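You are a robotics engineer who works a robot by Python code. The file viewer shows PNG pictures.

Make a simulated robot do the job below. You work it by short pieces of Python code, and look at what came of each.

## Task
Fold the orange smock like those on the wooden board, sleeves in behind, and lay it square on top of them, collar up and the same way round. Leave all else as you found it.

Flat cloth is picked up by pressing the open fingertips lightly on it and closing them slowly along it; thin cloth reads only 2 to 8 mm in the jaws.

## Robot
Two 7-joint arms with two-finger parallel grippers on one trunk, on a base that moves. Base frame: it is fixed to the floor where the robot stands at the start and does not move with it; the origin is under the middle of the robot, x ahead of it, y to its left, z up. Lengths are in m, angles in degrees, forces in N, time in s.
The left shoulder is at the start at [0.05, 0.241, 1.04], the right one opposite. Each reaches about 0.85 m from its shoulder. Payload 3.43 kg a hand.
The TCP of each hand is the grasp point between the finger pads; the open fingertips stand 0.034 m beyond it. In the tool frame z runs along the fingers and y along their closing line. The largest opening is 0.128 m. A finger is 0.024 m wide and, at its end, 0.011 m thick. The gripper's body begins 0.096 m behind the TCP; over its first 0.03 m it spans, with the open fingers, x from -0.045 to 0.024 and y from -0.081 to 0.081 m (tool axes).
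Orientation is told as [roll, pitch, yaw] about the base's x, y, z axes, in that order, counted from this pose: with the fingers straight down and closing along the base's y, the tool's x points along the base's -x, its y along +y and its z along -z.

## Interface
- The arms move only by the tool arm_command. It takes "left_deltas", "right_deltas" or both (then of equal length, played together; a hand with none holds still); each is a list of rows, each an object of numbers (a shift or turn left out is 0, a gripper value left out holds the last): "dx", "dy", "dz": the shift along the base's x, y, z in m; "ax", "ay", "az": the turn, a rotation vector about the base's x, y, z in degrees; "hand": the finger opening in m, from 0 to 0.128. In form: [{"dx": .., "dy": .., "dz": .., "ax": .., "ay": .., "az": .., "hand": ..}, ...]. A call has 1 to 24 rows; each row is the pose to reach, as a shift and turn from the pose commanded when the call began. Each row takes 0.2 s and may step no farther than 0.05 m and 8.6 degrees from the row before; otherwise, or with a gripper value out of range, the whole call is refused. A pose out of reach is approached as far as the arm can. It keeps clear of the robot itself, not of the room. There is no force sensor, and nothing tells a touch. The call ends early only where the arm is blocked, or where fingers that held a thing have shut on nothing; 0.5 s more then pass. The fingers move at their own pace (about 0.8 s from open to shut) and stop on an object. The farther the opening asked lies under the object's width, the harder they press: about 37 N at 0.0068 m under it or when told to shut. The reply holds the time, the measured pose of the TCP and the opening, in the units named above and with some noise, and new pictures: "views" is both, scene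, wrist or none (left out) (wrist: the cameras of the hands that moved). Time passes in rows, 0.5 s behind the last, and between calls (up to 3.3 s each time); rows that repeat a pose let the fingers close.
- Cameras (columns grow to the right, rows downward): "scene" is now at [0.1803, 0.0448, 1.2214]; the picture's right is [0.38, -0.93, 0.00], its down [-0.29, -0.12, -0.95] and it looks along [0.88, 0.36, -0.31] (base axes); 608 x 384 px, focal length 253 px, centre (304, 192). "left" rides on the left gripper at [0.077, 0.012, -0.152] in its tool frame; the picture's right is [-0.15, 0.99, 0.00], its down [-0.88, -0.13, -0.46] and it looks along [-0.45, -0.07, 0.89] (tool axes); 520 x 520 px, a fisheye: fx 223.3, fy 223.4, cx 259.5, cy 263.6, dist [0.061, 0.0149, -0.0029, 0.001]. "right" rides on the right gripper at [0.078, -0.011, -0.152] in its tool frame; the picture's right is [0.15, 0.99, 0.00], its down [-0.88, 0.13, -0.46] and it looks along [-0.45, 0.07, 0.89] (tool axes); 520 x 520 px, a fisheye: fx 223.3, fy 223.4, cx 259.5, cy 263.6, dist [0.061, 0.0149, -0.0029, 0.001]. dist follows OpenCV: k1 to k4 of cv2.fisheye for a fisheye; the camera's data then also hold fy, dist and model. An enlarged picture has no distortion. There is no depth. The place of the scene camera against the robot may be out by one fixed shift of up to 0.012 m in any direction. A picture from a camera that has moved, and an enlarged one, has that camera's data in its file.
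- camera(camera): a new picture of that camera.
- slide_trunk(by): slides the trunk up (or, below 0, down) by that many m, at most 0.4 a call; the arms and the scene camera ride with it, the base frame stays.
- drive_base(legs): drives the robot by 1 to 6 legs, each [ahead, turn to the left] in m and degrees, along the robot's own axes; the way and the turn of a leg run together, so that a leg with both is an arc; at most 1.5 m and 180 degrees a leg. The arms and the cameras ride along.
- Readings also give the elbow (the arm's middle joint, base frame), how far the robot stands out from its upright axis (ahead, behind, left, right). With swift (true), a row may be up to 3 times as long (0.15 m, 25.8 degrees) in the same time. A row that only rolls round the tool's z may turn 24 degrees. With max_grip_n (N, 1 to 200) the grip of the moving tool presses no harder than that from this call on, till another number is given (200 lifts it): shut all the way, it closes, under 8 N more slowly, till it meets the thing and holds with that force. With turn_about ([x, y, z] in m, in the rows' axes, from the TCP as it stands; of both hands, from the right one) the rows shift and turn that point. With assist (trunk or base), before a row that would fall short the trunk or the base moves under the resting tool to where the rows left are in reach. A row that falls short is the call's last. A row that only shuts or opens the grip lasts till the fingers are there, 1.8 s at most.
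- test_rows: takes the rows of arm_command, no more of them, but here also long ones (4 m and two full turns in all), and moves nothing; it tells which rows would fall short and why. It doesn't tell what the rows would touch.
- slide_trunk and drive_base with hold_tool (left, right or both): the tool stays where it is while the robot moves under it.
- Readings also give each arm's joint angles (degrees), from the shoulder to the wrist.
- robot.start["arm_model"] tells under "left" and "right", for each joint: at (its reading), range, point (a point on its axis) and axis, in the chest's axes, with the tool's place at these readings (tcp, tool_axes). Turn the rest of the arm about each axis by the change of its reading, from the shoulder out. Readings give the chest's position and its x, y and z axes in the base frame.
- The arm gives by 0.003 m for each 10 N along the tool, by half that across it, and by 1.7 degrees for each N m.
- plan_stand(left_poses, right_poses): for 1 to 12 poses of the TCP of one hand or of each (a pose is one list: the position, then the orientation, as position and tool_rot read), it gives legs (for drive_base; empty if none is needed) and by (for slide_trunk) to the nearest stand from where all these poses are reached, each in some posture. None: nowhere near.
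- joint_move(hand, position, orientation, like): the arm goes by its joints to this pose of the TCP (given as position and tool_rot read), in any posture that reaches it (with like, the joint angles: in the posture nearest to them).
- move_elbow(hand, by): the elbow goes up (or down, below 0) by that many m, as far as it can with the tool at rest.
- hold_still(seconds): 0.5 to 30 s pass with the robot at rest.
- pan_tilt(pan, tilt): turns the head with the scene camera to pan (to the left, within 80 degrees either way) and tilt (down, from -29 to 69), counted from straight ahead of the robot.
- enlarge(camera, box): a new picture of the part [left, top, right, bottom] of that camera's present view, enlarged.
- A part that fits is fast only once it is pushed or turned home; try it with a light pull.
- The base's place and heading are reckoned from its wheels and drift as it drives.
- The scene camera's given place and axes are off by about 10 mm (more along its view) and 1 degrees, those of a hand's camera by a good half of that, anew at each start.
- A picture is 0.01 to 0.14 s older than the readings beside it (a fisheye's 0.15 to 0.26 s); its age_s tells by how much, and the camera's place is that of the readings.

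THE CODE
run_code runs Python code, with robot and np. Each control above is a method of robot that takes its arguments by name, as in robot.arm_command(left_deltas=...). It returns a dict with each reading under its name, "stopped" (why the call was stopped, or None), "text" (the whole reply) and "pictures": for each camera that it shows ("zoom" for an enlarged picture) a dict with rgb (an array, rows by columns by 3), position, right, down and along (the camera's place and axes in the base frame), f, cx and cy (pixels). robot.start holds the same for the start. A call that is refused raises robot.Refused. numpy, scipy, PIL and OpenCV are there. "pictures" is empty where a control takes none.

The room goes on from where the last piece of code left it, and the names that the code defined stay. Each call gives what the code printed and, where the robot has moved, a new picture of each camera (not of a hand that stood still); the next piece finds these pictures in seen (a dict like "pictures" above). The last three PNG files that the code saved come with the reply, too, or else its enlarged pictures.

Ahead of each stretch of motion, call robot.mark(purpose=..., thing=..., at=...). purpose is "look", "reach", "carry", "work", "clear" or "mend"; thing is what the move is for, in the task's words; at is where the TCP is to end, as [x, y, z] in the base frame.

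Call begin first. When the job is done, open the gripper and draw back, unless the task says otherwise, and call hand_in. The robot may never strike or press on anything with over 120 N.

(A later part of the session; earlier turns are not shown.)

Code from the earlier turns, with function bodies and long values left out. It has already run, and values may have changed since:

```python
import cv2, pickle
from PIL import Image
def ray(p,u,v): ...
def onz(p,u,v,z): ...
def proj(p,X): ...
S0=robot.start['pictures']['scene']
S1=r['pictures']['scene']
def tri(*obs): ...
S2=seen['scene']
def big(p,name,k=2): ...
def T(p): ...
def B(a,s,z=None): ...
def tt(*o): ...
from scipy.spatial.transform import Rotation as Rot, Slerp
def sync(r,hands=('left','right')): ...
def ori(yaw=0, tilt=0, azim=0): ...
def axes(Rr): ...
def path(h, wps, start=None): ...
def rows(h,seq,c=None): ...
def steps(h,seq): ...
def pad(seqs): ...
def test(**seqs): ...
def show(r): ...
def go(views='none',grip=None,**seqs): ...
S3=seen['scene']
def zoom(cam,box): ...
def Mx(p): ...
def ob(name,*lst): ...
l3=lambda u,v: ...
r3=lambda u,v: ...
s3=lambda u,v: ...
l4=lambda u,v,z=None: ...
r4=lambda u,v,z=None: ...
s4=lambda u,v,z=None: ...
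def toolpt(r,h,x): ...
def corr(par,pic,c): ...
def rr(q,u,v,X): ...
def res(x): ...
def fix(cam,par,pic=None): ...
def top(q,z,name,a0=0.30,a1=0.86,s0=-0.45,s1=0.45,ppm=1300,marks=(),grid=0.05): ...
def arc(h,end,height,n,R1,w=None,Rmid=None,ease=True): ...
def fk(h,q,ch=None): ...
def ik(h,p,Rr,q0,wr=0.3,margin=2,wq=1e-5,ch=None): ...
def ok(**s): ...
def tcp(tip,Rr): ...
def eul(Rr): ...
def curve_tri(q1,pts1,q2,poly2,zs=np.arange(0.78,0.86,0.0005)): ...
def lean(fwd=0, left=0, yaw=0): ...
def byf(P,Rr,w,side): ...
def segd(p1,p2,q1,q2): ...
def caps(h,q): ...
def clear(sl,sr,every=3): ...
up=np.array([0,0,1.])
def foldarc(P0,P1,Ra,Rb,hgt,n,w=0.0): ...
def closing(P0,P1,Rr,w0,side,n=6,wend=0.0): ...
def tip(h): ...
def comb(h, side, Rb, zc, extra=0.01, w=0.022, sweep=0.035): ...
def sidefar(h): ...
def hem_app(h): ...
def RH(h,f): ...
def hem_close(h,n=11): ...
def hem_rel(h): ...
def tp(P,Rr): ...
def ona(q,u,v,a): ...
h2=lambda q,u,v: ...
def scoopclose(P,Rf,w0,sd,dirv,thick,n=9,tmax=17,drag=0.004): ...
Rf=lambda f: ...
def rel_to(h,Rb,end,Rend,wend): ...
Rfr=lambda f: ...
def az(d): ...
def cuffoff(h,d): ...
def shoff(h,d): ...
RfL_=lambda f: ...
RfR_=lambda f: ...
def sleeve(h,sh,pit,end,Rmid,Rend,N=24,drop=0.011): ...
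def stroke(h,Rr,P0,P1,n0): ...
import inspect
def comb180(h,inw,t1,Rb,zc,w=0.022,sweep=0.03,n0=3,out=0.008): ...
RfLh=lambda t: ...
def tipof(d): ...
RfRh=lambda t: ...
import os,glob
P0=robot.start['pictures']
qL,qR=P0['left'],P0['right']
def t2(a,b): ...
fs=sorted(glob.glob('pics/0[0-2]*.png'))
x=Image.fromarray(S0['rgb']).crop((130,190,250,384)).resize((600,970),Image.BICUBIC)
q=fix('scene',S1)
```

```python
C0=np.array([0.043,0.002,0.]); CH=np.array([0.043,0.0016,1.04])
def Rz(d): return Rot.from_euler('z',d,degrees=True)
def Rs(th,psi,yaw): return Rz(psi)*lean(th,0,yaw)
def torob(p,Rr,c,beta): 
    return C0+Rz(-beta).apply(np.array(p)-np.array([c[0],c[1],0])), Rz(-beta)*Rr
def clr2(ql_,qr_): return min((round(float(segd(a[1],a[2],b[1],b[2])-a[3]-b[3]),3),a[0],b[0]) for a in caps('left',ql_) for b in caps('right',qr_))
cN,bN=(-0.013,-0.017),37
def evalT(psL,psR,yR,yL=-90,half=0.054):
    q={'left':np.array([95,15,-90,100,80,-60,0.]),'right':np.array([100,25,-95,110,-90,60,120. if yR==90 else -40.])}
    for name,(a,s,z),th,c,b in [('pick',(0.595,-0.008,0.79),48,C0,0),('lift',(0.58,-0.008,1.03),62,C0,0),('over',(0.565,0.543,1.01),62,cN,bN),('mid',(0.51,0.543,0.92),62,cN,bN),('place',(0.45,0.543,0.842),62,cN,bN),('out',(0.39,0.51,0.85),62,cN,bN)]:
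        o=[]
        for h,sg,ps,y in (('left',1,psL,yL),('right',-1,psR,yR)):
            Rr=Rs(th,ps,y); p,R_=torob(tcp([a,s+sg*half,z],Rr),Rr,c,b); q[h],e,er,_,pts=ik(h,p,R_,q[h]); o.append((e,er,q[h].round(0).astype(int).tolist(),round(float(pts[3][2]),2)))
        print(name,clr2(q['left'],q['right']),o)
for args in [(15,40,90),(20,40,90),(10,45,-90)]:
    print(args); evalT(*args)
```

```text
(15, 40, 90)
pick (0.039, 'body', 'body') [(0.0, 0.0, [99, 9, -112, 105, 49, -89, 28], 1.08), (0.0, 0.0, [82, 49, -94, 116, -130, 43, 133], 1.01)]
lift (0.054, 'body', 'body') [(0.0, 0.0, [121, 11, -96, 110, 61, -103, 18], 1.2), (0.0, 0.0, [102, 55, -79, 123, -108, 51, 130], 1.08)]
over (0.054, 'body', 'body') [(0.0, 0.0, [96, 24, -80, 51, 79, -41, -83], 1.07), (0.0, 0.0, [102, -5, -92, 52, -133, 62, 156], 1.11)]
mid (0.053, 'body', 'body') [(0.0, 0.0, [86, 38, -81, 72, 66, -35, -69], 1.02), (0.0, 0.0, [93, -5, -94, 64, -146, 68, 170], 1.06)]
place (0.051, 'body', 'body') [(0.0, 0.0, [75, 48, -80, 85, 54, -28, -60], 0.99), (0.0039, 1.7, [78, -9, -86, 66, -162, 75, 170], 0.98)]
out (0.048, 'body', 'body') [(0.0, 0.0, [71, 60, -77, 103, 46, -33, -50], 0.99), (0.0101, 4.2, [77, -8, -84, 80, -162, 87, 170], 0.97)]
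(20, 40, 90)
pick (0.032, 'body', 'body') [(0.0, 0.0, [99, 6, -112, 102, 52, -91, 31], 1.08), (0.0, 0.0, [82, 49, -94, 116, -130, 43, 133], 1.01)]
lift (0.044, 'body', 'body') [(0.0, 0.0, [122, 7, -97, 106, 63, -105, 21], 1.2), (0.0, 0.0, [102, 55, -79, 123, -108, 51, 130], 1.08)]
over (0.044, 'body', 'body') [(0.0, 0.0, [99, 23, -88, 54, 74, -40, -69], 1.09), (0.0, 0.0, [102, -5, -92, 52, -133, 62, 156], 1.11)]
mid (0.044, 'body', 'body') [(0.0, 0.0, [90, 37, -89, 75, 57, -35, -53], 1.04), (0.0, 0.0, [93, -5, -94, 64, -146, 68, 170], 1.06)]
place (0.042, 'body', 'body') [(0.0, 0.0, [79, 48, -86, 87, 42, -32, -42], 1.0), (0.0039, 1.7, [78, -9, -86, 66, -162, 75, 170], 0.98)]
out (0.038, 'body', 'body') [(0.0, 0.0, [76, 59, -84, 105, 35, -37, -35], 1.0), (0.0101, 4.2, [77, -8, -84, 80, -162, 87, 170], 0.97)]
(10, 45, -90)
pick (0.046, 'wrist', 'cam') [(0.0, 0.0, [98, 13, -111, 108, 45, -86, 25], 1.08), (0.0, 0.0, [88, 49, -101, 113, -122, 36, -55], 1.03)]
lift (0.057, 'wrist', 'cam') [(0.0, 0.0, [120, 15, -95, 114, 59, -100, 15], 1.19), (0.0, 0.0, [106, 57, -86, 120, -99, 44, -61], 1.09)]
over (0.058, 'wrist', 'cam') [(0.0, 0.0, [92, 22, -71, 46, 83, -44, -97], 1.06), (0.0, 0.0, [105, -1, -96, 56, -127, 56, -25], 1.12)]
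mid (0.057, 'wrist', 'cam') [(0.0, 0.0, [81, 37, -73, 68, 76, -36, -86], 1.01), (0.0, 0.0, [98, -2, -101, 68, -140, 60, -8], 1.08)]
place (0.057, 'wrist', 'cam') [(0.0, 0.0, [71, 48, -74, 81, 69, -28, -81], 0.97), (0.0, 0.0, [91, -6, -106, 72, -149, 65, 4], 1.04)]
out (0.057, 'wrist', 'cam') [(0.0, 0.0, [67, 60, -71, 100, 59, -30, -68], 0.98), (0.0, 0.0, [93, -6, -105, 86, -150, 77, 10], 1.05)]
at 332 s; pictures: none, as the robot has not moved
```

```python
def evalT(psL,psR,yR,yL=-90,half=0.054,thp=60,cN=(-0.013,-0.017),bN=37):
    q={'left':np.array([95,15,-90,100,80,-60,0.]),'right':np.array([100,25,-95,110,-90,60,120. if yR==90 else -40.])}
    for name,(a,s,z),th,c,b in [('pick',(0.595,-0.008,0.79),48,C0,0),('lift',(0.58,-0.008,1.03),60,C0,0),('over',(0.565,0.543,1.01),60,cN,bN),('mid',(0.51,0.543,0.92),thp,cN,bN),('place',(0.45,0.543,0.842),thp,cN,bN),('out',(0.39,0.50,0.85),thp,cN,bN)]:
        o=[]
        for h,sg,ps,y in (('left',1,psL,yL),('right',-1,psR,yR)):
            Rr=Rs(th,ps,y); p,R_=torob(tcp([a,s+sg*half,z],Rr),Rr,c,b); q[h],e,er,_,pts=ik(h,p,R_,q[h],margin=6); o.append((e,er,q[h].round(0).astype(int).tolist(),round(float(pts[3][2]),2)))
        print(name,clr2(q['left'],q['right']),o)
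for args in [dict(psL=20,psR=50,yR=-90),dict(psL=20,psR=45,yR=-90),dict(psL=20,psR=50,yR=90,thp=55),dict(psL=20,psR=42,yR=90,thp=55,bN=42,cN=(-0.013,-0.02))]:
    print(args); evalT(**args)
```

```text
{'psL': 20, 'psR': 50, 'yR': -90}
pick (0.031, 'wrist', 'cam') [(0.0, 0.0, [99, 6, -112, 102, 52, -91, 31], 1.08), (0.0, 0.0, [90, 50, -103, 111, -111, 32, -68], 1.04)]
lift (0.037, 'wrist', 'cam') [(0.0, 0.0, [122, 8, -96, 105, 64, -105, 20], 1.2), (0.0, 0.0, [107, 57, -86, 116, -87, 43, -74], 1.1)]
over (0.037, 'wrist', 'cam') [(0.0, 0.0, [99, 22, -86, 51, 76, -43, -72], 1.09), (0.0, 0.0, [106, 1, -98, 56, -120, 52, -32], 1.12)]
mid (0.037, 'wrist', 'cam') [(0.0, 0.0, [90, 36, -88, 73, 61, -38, -56], 1.04), (0.0, 0.0, [100, 1, -102, 69, -135, 55, -13], 1.09)]
place (0.038, 'wrist', 'cam') [(0.0, 0.0, [80, 47, -86, 86, 46, -33, -46], 1.0), (0.0, 0.0, [93, -3, -106, 74, -146, 60, 0], 1.05)]
out (0.037, 'wrist', 'cam') [(0.0, 0.0, [77, 58, -84, 106, 38, -40, -36], 1.0), (0.0, 0.0, [95, -1, -105, 91, -148, 73, 8], 1.06)]
{'psL': 20, 'psR': 45, 'yR': -90}
pick (0.018, 'wrist', 'cam') [(0.0, 0.0, [99, 6, -112, 102, 52, -91, 31], 1.08), (0.0, 0.0, [88, 49, -101, 113, -122, 36, -55], 1.03)]
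lift (0.021, 'wrist', 'cam') [(0.0, 0.0, [122, 8, -96, 105, 64, -105, 20], 1.2), (0.0, 0.0, [107, 56, -85, 119, -97, 46, -62], 1.1)]
over (0.021, 'wrist', 'cam') [(0.0, 0.0, [99, 22, -86, 51, 76, -43, -72], 1.09), (0.0, 0.0, [106, -2, -97, 54, -123, 56, -28], 1.12)]
mid (0.021, 'wrist', 'cam') [(0.0, 0.0, [90, 36, -88, 73, 61, -38, -56], 1.04), (0.0, 0.0, [100, -2, -102, 66, -136, 60, -10], 1.09)]
place (0.022, 'wrist', 'cam') [(0.0, 0.0, [80, 47, -86, 86, 46, -33, -46], 1.0), (0.0, 0.0, [93, -7, -106, 71, -145, 64, 2], 1.05)]
out (0.021, 'wrist', 'cam') [(0.0, 0.0, [77, 58, -84, 106, 38, -40, -36], 1.0), (0.0, 0.0, [95, -5, -105, 88, -146, 77, 10], 1.06)]
{'psL': 20, 'psR': 50, 'yR': 90, 'thp': 55}
pick (0.044, 'body', 'body') [(0.0, 0.0, [99, 6, -112, 102, 52, -91, 31], 1.08), (0.0, 0.0, [87, 50, -99, 111, -111, 34, 110], 1.03)]
lift (0.059, 'body', 'body') [(0.0, 0.0, [122, 8, -96, 105, 64, -105, 20], 1.2), (0.0, 0.0, [104, 56, -83, 116, -88, 45, 106], 1.09)]
over (0.059, 'body', 'body') [(0.0, 0.0, [99, 22, -86, 51, 76, -43, -72], 1.09), (0.0, 0.0, [105, 2, -95, 56, -122, 53, 147], 1.12)]
mid (0.053, 'body', 'body') [(0.0, 0.0, [94, 34, -89, 68, 70, -42, -63], 1.06), (0.0, 0.0, [100, 0, -98, 64, -127, 56, 158], 1.09)]
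place (0.053, 'body', 'body') [(0.0, 0.0, [85, 45, -90, 84, 57, -37, -52], 1.02), (0.0, 0.0, [86, -3, -93, 71, -145, 64, 166], 1.02)]
out (0.052, 'body', 'body') [(0.0, 0.0, [84, 56, -89, 104, 48, -43, -41], 1.02), (0.0, 0.0, [78, 0, -84, 89, -156, 81, 166], 0.98)]
{'psL': 20, 'psR': 42, 'yR': 90, 'thp': 55, 'bN': 42, 'cN': (-0.013, -0.02)}
pick (0.034, 'body', 'body') [(0.0, 0.0, [99, 6, -112, 102, 52, -91, 31], 1.08), (0.0, 0.0, [83, 49, -95, 115, -127, 41, 129], 1.01)]
lift (0.046, 'body', 'body') [(0.0, 0.0, [122, 8, -96, 105, 64, -105, 20], 1.2), (0.0, 0.0, [103, 55, -79, 120, -103, 51, 124], 1.09)]
over (0.046, 'body', 'body') [(0.0, 0.0, [97, 10, -80, 37, 79, -43, -82], 1.08), (0.0, 0.0, [103, 4, -92, 60, -130, 64, 156], 1.11)]
mid (0.042, 'body', 'body') [(0.0, 0.0, [91, 24, -85, 59, 72, -42, -70], 1.05), (0.0, 0.0, [98, 2, -95, 66, -134, 68, 166], 1.08)]
place (0.041, 'body', 'body') [(0.0, 0.0, [83, 36, -86, 76, 60, -37, -59], 1.01), (0.0, 0.0, [78, -2, -82, 71, -157, 78, 166], 0.98)]
out (0.038, 'body', 'body') [(0.0, 0.0, [81, 48, -84, 98, 50, -44, -47], 1.01), (0.0071, 2.8, [75, -1, -78, 86, -158, 92, 166], 0.97)]
at 332 s; pictures: none, as the robot has not moved
```

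```python
wp={}
GR={'left':dict(s=0.043,sd=-1,yaw=-88,lf=-6,psi=18,y=-90,sg=0.048),'right':dict(s=-0.061,sd=1,yaw=102,lf=6,psi=48,y=90,sg=-0.060)}
for h,g in GR.items():
    Ra=lean(7,g['lf'],g['yaw']); Rb=lean(9,g['lf'],g['yaw']); Rc=lean(16,g['lf'],g['yaw']); s=g['s']
    Rp=Rs(45,g['psi'],g['y']); dh=np.array([np.cos(np.radians(g['psi'])),np.sin(np.radians(g['psi'])),0])
    Rm=Slerp([0,1],Rot.concatenate([Rc,Rp]))(0.45)
    pre=np.array([0.598,g['sg'],0.84])-0.075*dh
    wp[h]=[(3,tcp([0.681,s,0.824],Ra),Ra,0.0),(1,None,None,0.012),(3,byf([0.681,s,0.820],Rb,0.028,g['sd']),Rb,0.028),(5,byf([0.720,s,0.820],Rc,0.028,g['sd']),Rc,None),(3,byf([0.726,s,0.872],Rc,0.028,g['sd']),None,None),
           (6,tcp([0.635,s+(0.0 if h=='left' else -0.02),0.895],Rm),Rm,0.05),(7,byf(pre,Rp,0.075,g['sd']),Rp,0.075)]
sl=path('left',wp['left']); sr=path('right',wp['right'])
clear(sl,sr,3); ok(left=sl,right=sr)
```

```text
2 (np.float64(0.027), 'body', 'body') {'left': 0.0, 'right': 0.0} [ 94.8   3.6 -88.9  42.2  92.5 -85.3 -49.7] [ 97.2   7.3 -95.2  45.8 -81.5  82.8 115.9]
5 (np.float64(0.025), 'body', 'body') {'left': 0.0, 'right': 0.0} [ 94.6   3.3 -89.1  41.4  91.8 -84.  -50.2] [ 97.1   6.6 -95.4  44.7 -82.2  81.5 115.5]
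8 (np.float64(0.024), 'body', 'body') {'left': 0.0, 'right': 0.0} [ 94.5   1.6 -89.6  37.6  90.3 -80.8 -52.4] [ 96.7   5.  -95.8  41.3 -83.7  78.6 113.6]
11 (np.float64(0.026), 'body', 'body') {'left': 0.0, 'right': 0.0} [ 94.3   0.6 -90.2  35.3  88.5 -76.9 -53.7] [ 96.4   4.1 -96.4  39.2 -85.6  74.7 112.6]
14 (np.float64(0.025), 'body', 'body') {'left': 0.0, 'right': 0.0} [ 99.   -4.6 -88.3  24.   90.4 -81.6 -59.9] [100.5  -0.2 -94.5  29.8 -83.6  80.  107.4]
17 (np.float64(0.035), 'body', 'body') {'left': 0.0, 'right': 0.0} [101.6   9.9 -91.   61.1  83.4 -80.5 -33.1] [102.6  19.3 -93.4  66.2 -87.   73.3 117.4]
20 (np.float64(0.05), 'body', 'body') {'left': 0.0, 'right': 0.0} [104.7  16.3 -92.9  86.8  76.2 -84.2 -10.2] [103.2  35.2 -92.1  93.2 -91.2  67.5 122.1]
23 (np.float64(0.058), 'body', 'body') {'left': 0.0, 'right': 0.0} [106.2  15.5 -95.3  99.8  69.6 -89.4   6.9] [101.1  45.8 -91.4 107.3 -94.9  60.1 118.8]
26 (np.float64(0.063), 'body', 'body') {'left': 0.0, 'right': 0.0} [105.8  10.6 -98.9 107.6  63.7 -96.3  22.6] [ 96.8  55.  -92.  116.8 -98.6  50.5 111.6]
27 (np.float64(0.064), 'body', 'body') {'left': 0.0, 'right': 0.0} [ 105.2    8.2 -100.4  109.    61.9  -98.8   27.5] [ 95.   57.6 -92.4 118.7 -99.5  46.7 108.1]
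{'left': (np.float64(0.0249), np.float64(2.8)), 'right': (np.float64(0.0253), np.float64(3.5))} 28
every row is in reach
at 332 s; pictures: scene
```

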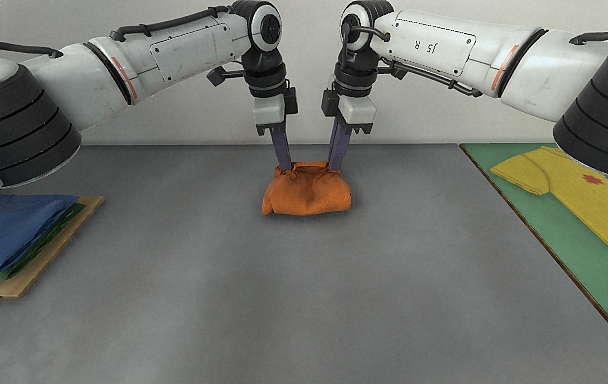

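```python
for h,g in GR.items():
    Rd=lean(20,g['lf'],g['yaw']); wp[h][4]=(3,byf([0.724,g['s'],0.872],Rd,0.028,g['sd']),Rd,None)
sl=path('left',wp['left']); sr=path('right',wp['right'])
if ok(left=sl,right=sr):
    robot.mark(purpose='clear',thing='collar end of the orange smock',at=list(B(*sr[14]['p'])))
    r=go(left=sl[:15],right=sr[:15])
    robot.mark(purpose='reach',thing='fold of the orange smock',at=list(B(*sr[-1]['p'])))
    r=go(left=sl[15:],right=sr[15:])
```

```text
{'left': (np.float64(0.0239), np.float64(2.8)), 'right': (np.float64(0.0242), np.float64(3.5))} 28
every row is in reach
left at [0.7254 0.0473 0.9081] cmd [0.7256 0.047  0.9085] rot [ 20.   -6.5 -90.1] w 0.0282 q [98.8, 3.7, -89.5, 42.0, 87.5, -77.7, -50.0] elbow [0.3996 0.2432 1.089 ]
right at [ 0.725  -0.0613  0.9083] cmd [ 0.7252 -0.0617  0.9087] rot [-20.9  -1.4 103.5] w 0.0282 q [101.2, 6.8, -95.6, 45.2, -86.8, 75.3, 115.8] elbow [ 0.398  -0.2562  1.099 ]
t 336.2 chest [0.0431 0.0017 1.0409] stopped None
left at [0.5287 0.0257 0.89  ] cmd [0.529  0.0256 0.8906] rot [ 45.3  -0.2 -72. ] w 0.075 q [107.5, 7.8, -102.6, 109.4, 63.3, -96.7, 29.1] elbow [0.3896 0.2652 1.129 ]
right at [ 0.5492 -0.1137  0.8901] cmd [ 0.5495 -0.1139  0.8906] rot [-45.1  -0.2 137.8] w 0.075 q [96.6, 57.7, -94.5, 118.9, -99.5, 45.6, 108.8] elbow [ 0.2747 -0.4912  1.059 ]
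t 339.3 chest [0.0431 0.0018 1.0399] stopped None
at 339 s; pictures: scene, right, left
```

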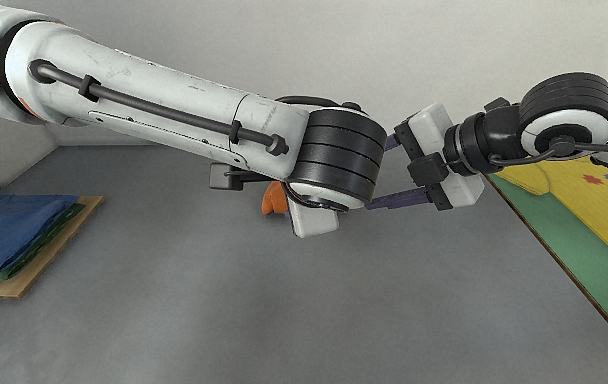

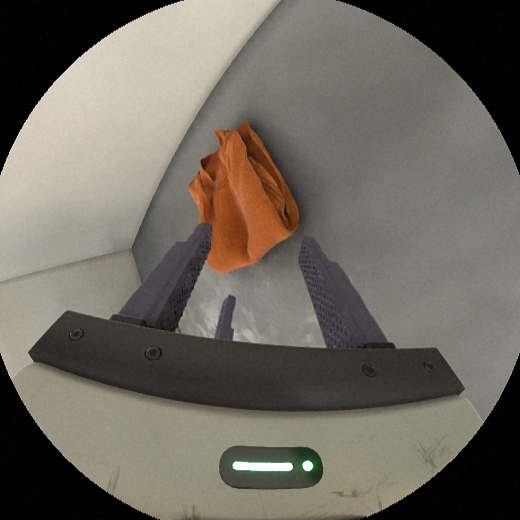

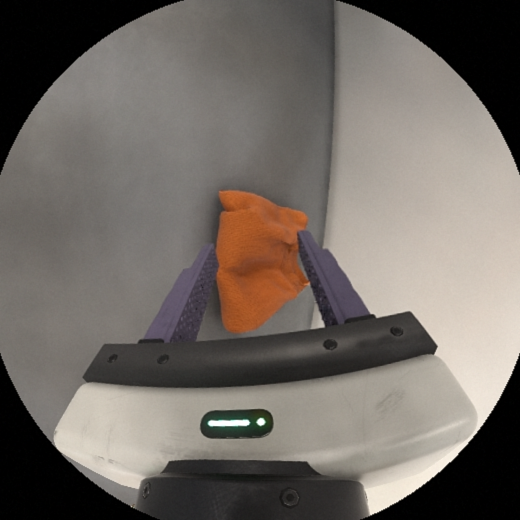

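```python
z1=zoom('left',[180,175,350,345]); z3=zoom('right',[160,110,330,280]); z2=zoom('scene',[240,160,340,230])
ql=fix('left',seen['left'],z1); qr=fix('right',seen['right'],z3); qs=fix('scene',seen['scene'],z2)
A_=np.rot90(np.array(Image.fromarray(z1['rgb']).resize((780,780),Image.BICUBIC)),1); B_=np.rot90(np.array(Image.fromarray(z3['rgb']).resize((780,780),Image.BICUBIC)),-1)
Image.fromarray(np.hstack([A_,B_])).save('a.png')
b=top(ql,0.80,'b.png',0.50,0.80,-0.14,0.13,1700); c=top(qr,0.80,'c.png',0.50,0.80,-0.14,0.13,1700); a=top(qs,0.80,'c.png',0.50,0.80,-0.14,0.13,1700)
Image.fromarray(np.hstack([b,a,c])).save('b.png'); Image.fromarray(np.hstack([z1['rgb'],z3['rgb']])).save('c.png')
print(T(ql['position']),T(qr['position']))
```

```text
[0.4112 0.0712 1.0126] [ 0.5375 -0.2319  0.996 ]
at 339 s; pictures: a.png, b.png, c.png
```

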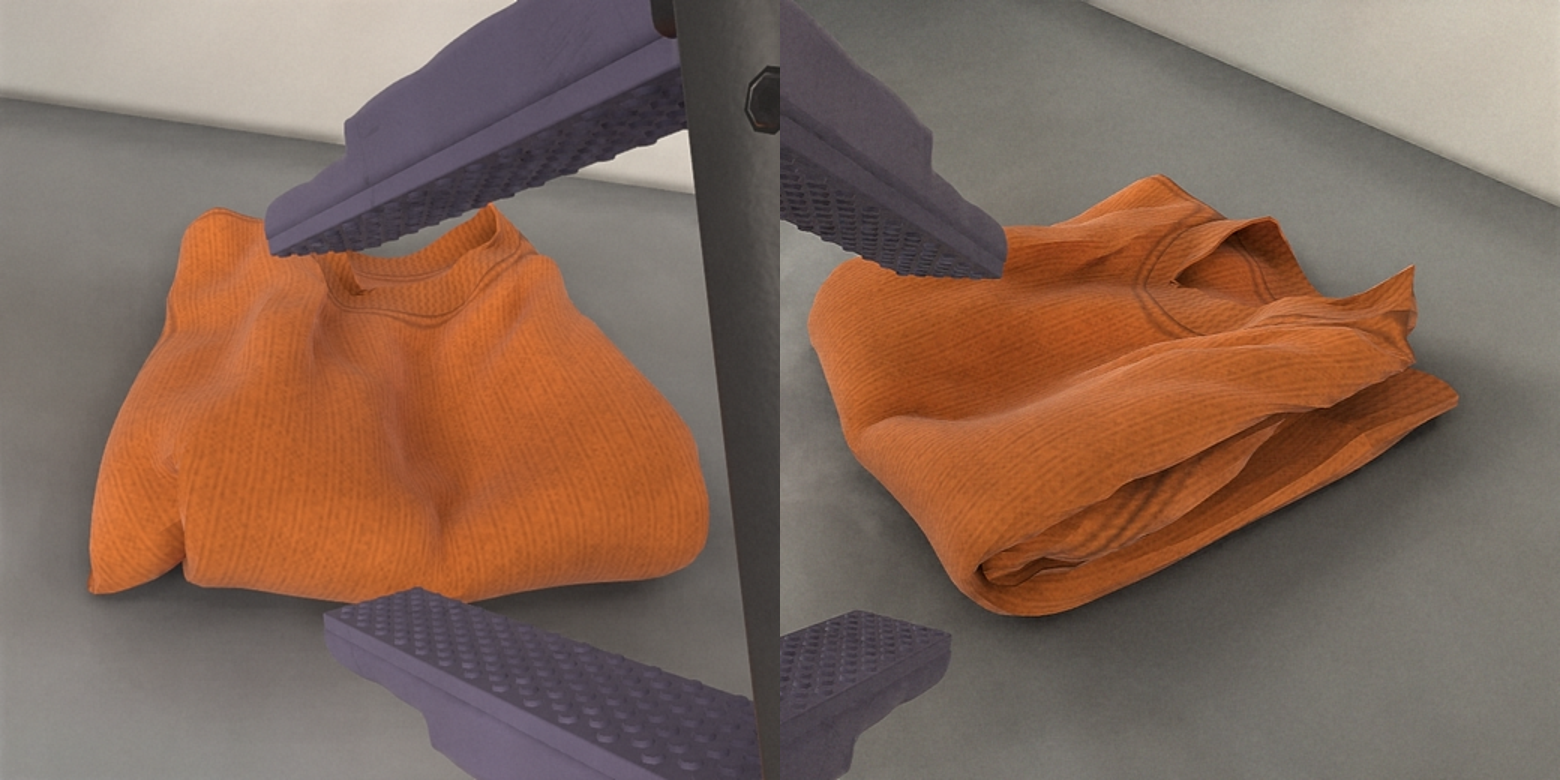

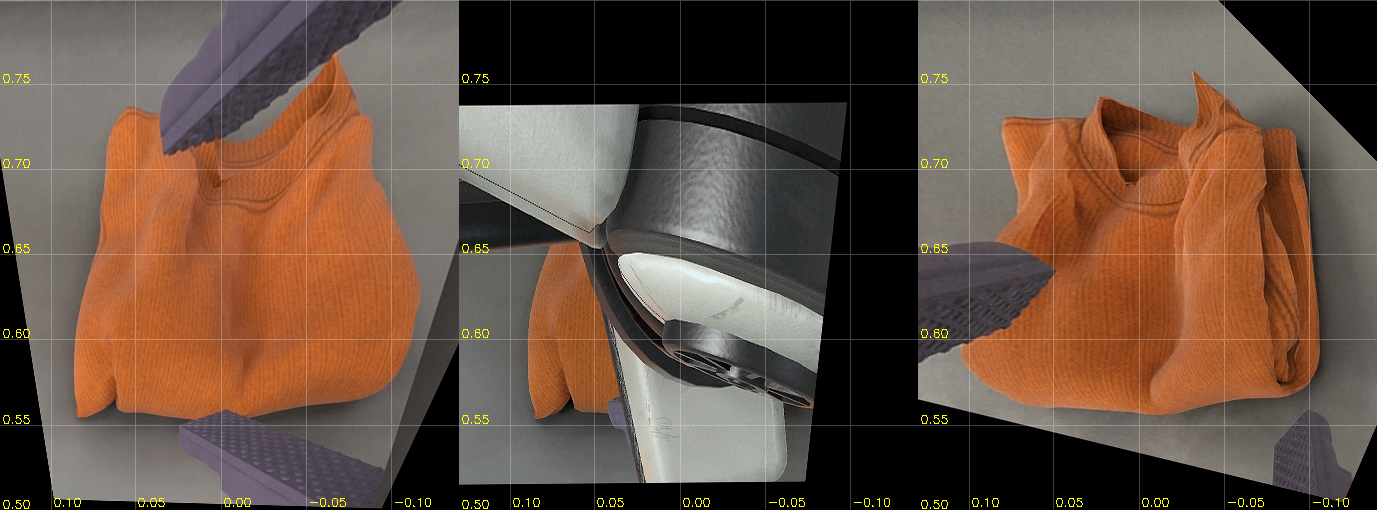

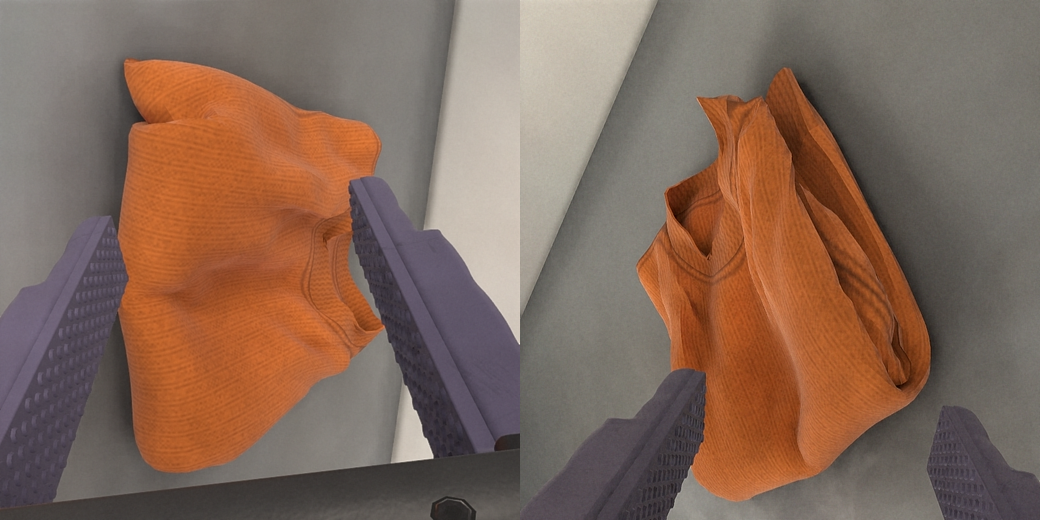

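```python
for a,b in [((384,326),(178,97)),((330,232),(188,257)),((378,140),(118,265))]:
    print(tt((ql,)+a,(qr,)+b))
fs=[f for f in sorted(glob.glob('pics/*.png')) if 168<=int(f[5:8])<=213]
ims=[]
for f in fs:
    im=Image.open(f).convert('RGB'); im.thumbnail((260,260)); x=np.zeros((260,260,3),np.uint8); y=np.array(im); x[:y.shape[0],:y.shape[1]]=y; cv2.putText(x,f[5:-4],(2,14),0,0.5,(255,255,0),1); ims.append(x)
print(len(ims))
while len(ims)%24: ims.append(np.zeros((260,260,3),np.uint8))
for k,n in zip(range(0,len(ims),24),'abc'):
    Image.fromarray(np.vstack([np.hstack(ims[k+i:k+i+6]) for i in range(0,24,6)])).save(n+'.png')
```

```text
(array([ 0.7344, -0.0536,  0.8204]), array([0.0001, 0.0001]))
(array([0.6916, 0.0053, 0.802 ]), array([0.0013, 0.0013]))
(array([0.7176, 0.0577, 0.8111]), array([0.0007, 0.0007]))
52
at 339 s; pictures: a.png, b.png, c.png
```

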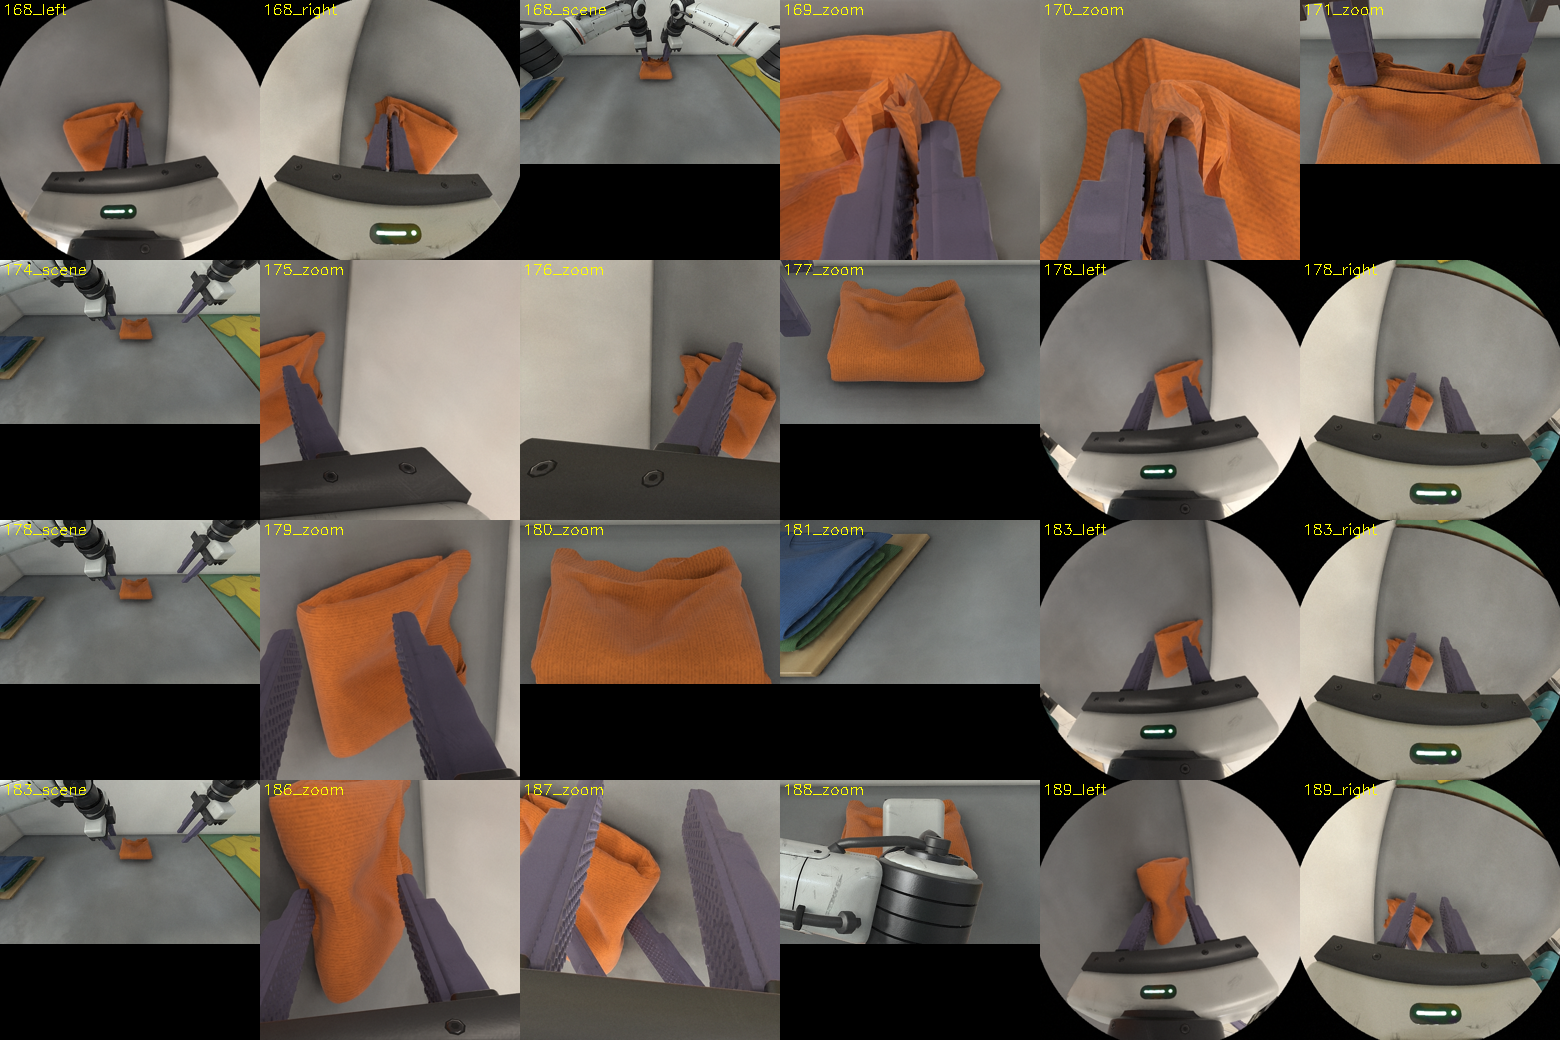

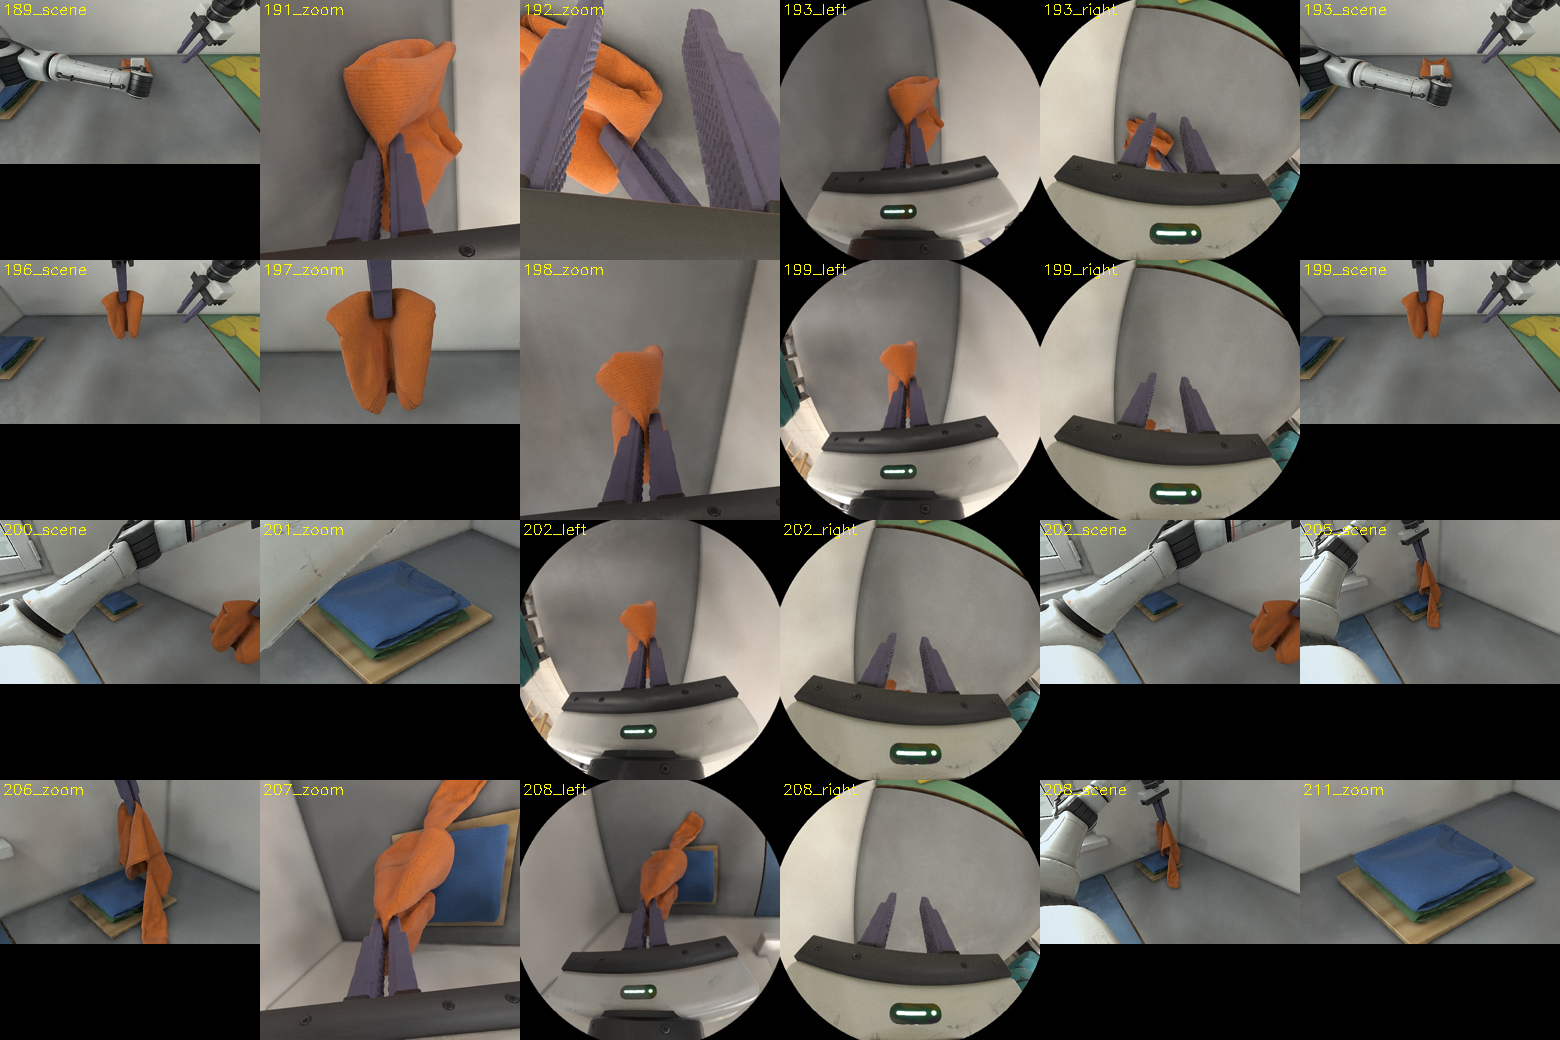

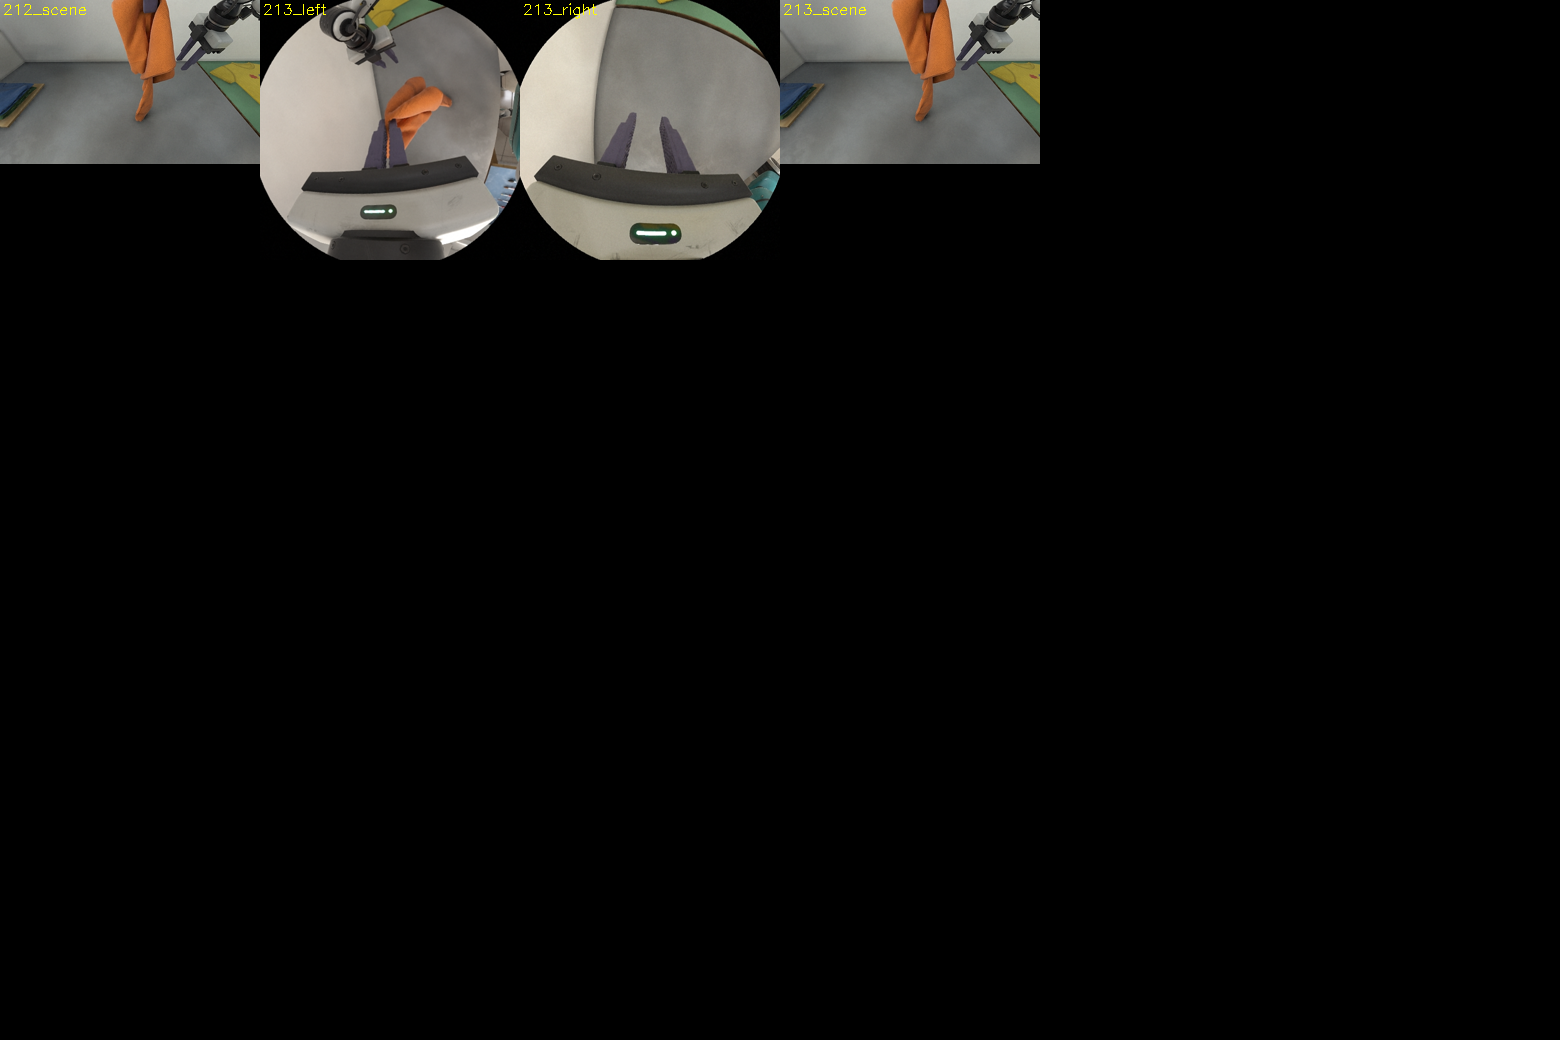

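```python
def Rg(h,th,psi,roll): 
    # tilt th toward azimuth psi; roll leans the fingers sideways (toward the left if >0)
    return Rz(psi)*lean(th,roll,-90 if h=='left' else 90)
PIN={'left':dict(P=np.array([0.596,0.056,0.790]),psi=15,roll=-5,sd=1),'right':dict(P=np.array([0.599,-0.062,0.790]),psi=36,roll=6,sd=-1)}
W0=0.070; TH=0.0092
def pinpose(h,w,f=0):
    g=PIN[h]; we=max(w,0.009); th=min(np.degrees(np.arcsin(TH/(we+0.011))),27); Rr=Rg(h,th,g['psi'],g['roll'])
    dh=Rz(g['psi']).apply([1,0,0]); return dict(p=byf(g['P']-0.002*f*dh,Rr,we,g['sd']),R=Rr,w=w)
ap={};cl={};lf={}
for h in PIN:
    d0=pinpose(h,W0); dh=Rz(PIN[h]['psi']).apply([1,0,0])
    ap[h]=path(h,[(6,d0['p']+0.055*up,d0['R'],W0),(7,d0['p'],None,None)])
    N=14; cl[h]=[pinpose(h,W0*(1-k/N),k/N) for k in range(1,N+1)]; cl[h]+=[cl[h][-1]]
    for d in (d0,cl[h][6],cl[h][-1]):
        M=axes(d['R']); lo=tipof(d)-PIN[h]['sd']*M[:,1]*(max(d['w'],0.009)/2+0.011); print(h,'lower outer corner',lo.round(4),(lo-abs(M[2,0])*0.012*up)[2].round(4))
    t0=tipof(cl[h][-1]); Rl=Rg(h,55,18 if h=='left' else 44,0); Rm=Slerp([0,1],Rot.concatenate([cl[h][-1]['R'],Rl]))(0.6)
    ds=-0.004 if h=='left' else 0.004
    lf[h]=path(h,[(7,tcp(t0+[0.022,ds*0.5,0.075],Rm),Rm,0),(9,tcp(t0+[0.04,ds,0.19],Rl),Rl,0),(4,tcp(t0+[0.02,ds,0.235],Rl),Rl,0)],start=cl[h][-1])
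S_={h:ap[h]+cl[h]+lf[h] for h in PIN}
clear(S_['left'],S_['right'],3); ok(**S_)
```

```text
left lower outer corner [0.5183 0.0352 0.7808] 0.7798
left lower outer corner [0.5515 0.0441 0.7808] 0.7798
left lower outer corner [0.5769 0.0509 0.7809] 0.78
right lower outer corner [ 0.5339 -0.1093  0.7808] 0.7796
right lower outer corner [ 0.5617 -0.0891  0.7808] 0.7796
right lower outer corner [ 0.583  -0.0736  0.7809] 0.7798
2 (np.float64(0.051), 'body', 'body') {'left': 0.0, 'right': 0.0} [103.4  17.2 -94.7 100.1  76.7 -88.8   9.3] [101.7  41.3 -94.8 102.4 -85.6  65.2 109.9]
5 (np.float64(0.042), 'body', 'body') {'left': 0.0, 'right': 0.0} [ 97.6  19.5 -88.1  85.5  91.1 -89.   -9.1] [102.3  25.9 -96.3  81.3 -75.3  82.8 108.4]
8 (np.float64(0.042), 'body', 'body') {'left': 0.0, 'right': 0.0} [ 96.   19.7 -89.1  86.2  89.7 -87.4  -8.7] [100.8  26.1 -97.1  82.  -76.5  81.  108.5]
11 (np.float64(0.043), 'body', 'body') {'left': 0.0, 'right': 0.0} [ 93.6  19.9 -90.6  86.8  87.6 -84.9  -8.2] [ 98.4  26.3 -98.4  82.6 -78.3  78.3 108.7]
14 (np.float64(0.042), 'body', 'body') {'left': 0.0, 'right': 0.0} [ 92.8  19.9 -91.5  86.8  86.  -83.6  -8.1] [ 97.4  26.2 -98.8  82.6 -79.5  76.4 108.7]
17 (np.float64(0.041), 'body', 'body') {'left': 0.0, 'right': 0.0} [ 93.1  20.  -92.1  87.3  84.2 -82.9  -7.6] [ 97.1  26.6 -98.6  83.3 -80.5  74.5 108.9]
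20 (np.float64(0.043), 'body', 'body') {'left': 0.0, 'right': 0.0} [ 93.5  20.3 -93.1  89.4  80.9 -81.9  -5.5] [ 96.7  28.3 -98.3  85.8 -82.6  71.2 109.9]
23 (np.float64(0.048), 'body', 'body') {'left': 0.0, 'right': 0.0} [ 94.3  20.8 -95.5  95.4  72.7 -80.7   0.8] [ 95.7  33.2 -98.   93.1 -88.3  63.5 113. ]
26 (np.float64(0.055), 'body', 'body') {'left': 0.0, 'right': 0.0} [ 94.6  20.8 -97.7 100.1  65.7 -80.9   6.6] [ 94.4  37.4 -98.1  99.  -94.1  57.2 116. ]
29 (np.float64(0.054), 'body', 'body') {'left': 0.0, 'right': 0.0} [ 96.7  19.1 -98.2 101.2  62.8 -83.5   9.7] [ 94.9  40.  -97.1 101.8 -96.4  54.3 116.2]
32 (np.float64(0.054), 'body', 'body') {'left': 0.0, 'right': 0.0} [ 99.8  16.4 -99.  102.3  59.2 -87.8  13.6] [ 95.6  43.8 -95.4 105.5 -99.7  50.  116.3]
35 (np.float64(0.054), 'body', 'body') {'left': 0.0, 'right': 0.0} [103.   14.1 -99.3 102.3  57.1 -91.7  15.5] [  96.5   46.5  -93.6  107.7 -101.3   46.9  115.9]
38 (np.float64(0.053), 'body', 'body') {'left': 0.0, 'right': 0.0} [106.4  12.6 -98.2 101.   57.5 -94.3  14.6] [ 98.5  47.5 -91.4 107.6 -99.6  46.4 114.1]
41 (np.float64(0.052), 'body', 'body') {'left': 0.0, 'right': 0.0} [109.8  11.2 -97.2  99.3  57.7 -96.6  13.2] [100.6  48.3 -89.1 107.3 -97.7  46.  112.3]
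44 (np.float64(0.052), 'body', 'body') {'left': 0.0, 'right': 0.0} [113.1  10.5 -95.7  98.2  58.7 -98.7  11.5] [103.   48.7 -87.  107.  -95.4  46.9 111.1]
47 (np.float64(0.052), 'body', 'body') {'left': 0.0, 'right': 0.0} [ 116.5   10.8  -92.4   99.2   62.4 -101.8   10.3] [106.8  49.4 -85.  108.7 -92.3  50.9 112.4]
{'left': (np.float64(0.0131), np.float64(6.5)), 'right': (np.float64(0.0131), np.float64(6.6))} 48
every row is in reach
at 339 s; pictures: scene
```

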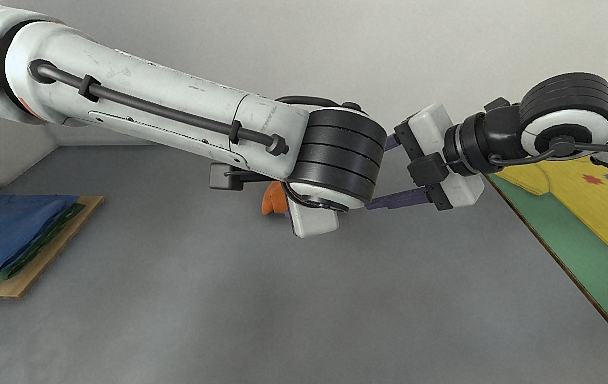

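```python
robot.mark(purpose='reach',thing='fold of the orange smock',at=list(B(*ap['right'][-1]['p'])))
r=go(**ap)
z1=zoom('left',[150,130,380,360]); z3=zoom('right',[140,130,370,360]); z2=zoom('scene',[240,150,380,250])
```

```text
left at [0.5568 0.0488 0.8209] cmd [0.5579 0.0489 0.8197] rot [  7.1  -5.5 -75.3] w 0.0691 q [94.0, 20.4, -93.1, 87.9, 87.5, -82.2, -7.0] elbow [0.3902 0.3322 1.06  ]
right at [ 0.57   -0.0868  0.823 ] cmd [ 0.5698 -0.0876  0.8196] rot [ -7.1  -6.1 126.8] w 0.0691 q [98.6, 26.4, -100.1, 83.0, -78.0, 76.1, 108.5] elbow [ 0.3764 -0.3595  1.08  ]
t 342.4 chest [0.0423 0.0018 1.0406] stopped None
at 343 s; pictures: scene, right, left, 480_zoom.png, 481_zoom.png, 482_zoom.png
```

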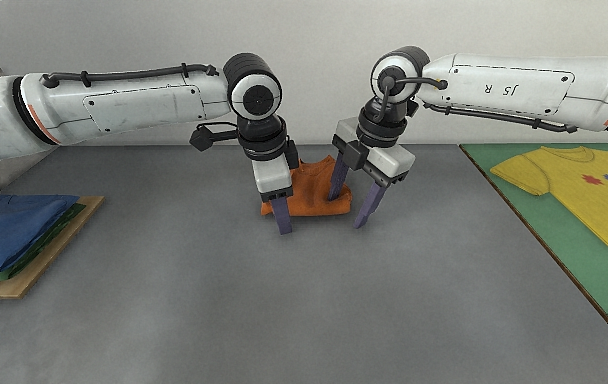

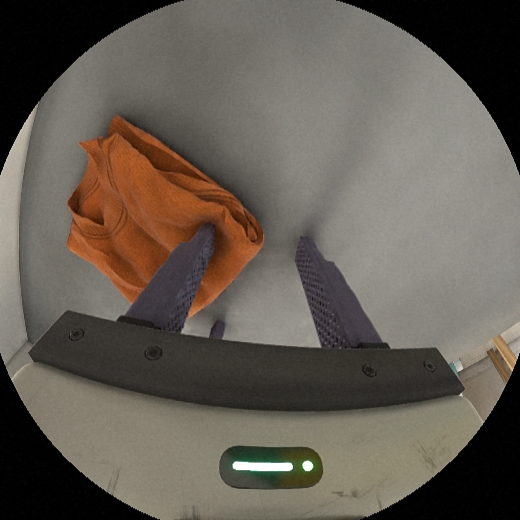

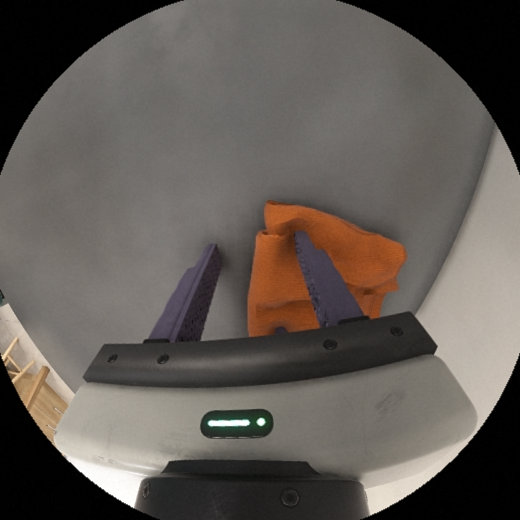

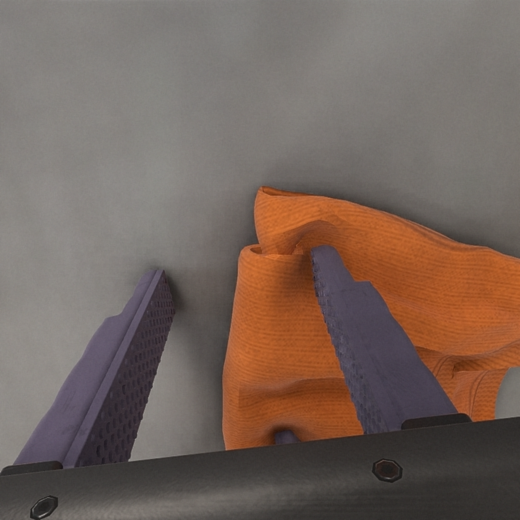

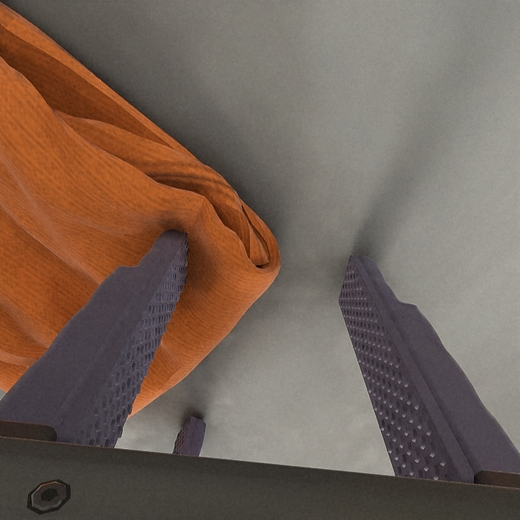

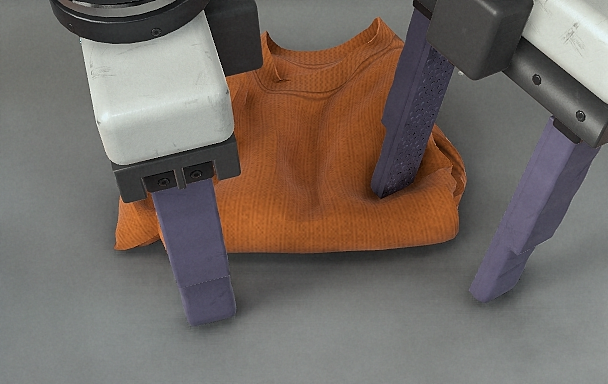

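```python
robot.mark(purpose='reach',thing='fold of the orange smock',at=list(B(*cl['right'][-1]['p'])))
r=go(**cl)
z1=zoom('left',[150,130,380,360]); z3=zoom('right',[110,110,360,360]); z2=zoom('scene',[240,150,380,250])
```

```text
left at [0.5732 0.053  0.8202] cmd [0.5746 0.0533 0.8181] rot [ 27.4  -4.8 -77.5] w 0.0096 q [97.0, 20.7, -100.3, 100.7, 67.0, -78.6, 7.7] elbow [0.3885 0.3338 1.073 ]
right at [ 0.5826 -0.0768  0.8207] cmd [ 0.5838 -0.0774  0.8181] rot [-26.9  -5.4 128.7] w 0.0118 q [95.9, 37.1, -99.7, 98.8, -92.8, 56.5, 116.0] elbow [ 0.3512 -0.4109  1.064 ]
t 346.6 chest [0.0422 0.0016 1.0403] stopped None
at 347 s; pictures: scene, right, left, 485_zoom.png, 486_zoom.png, 487_zoom.png
```

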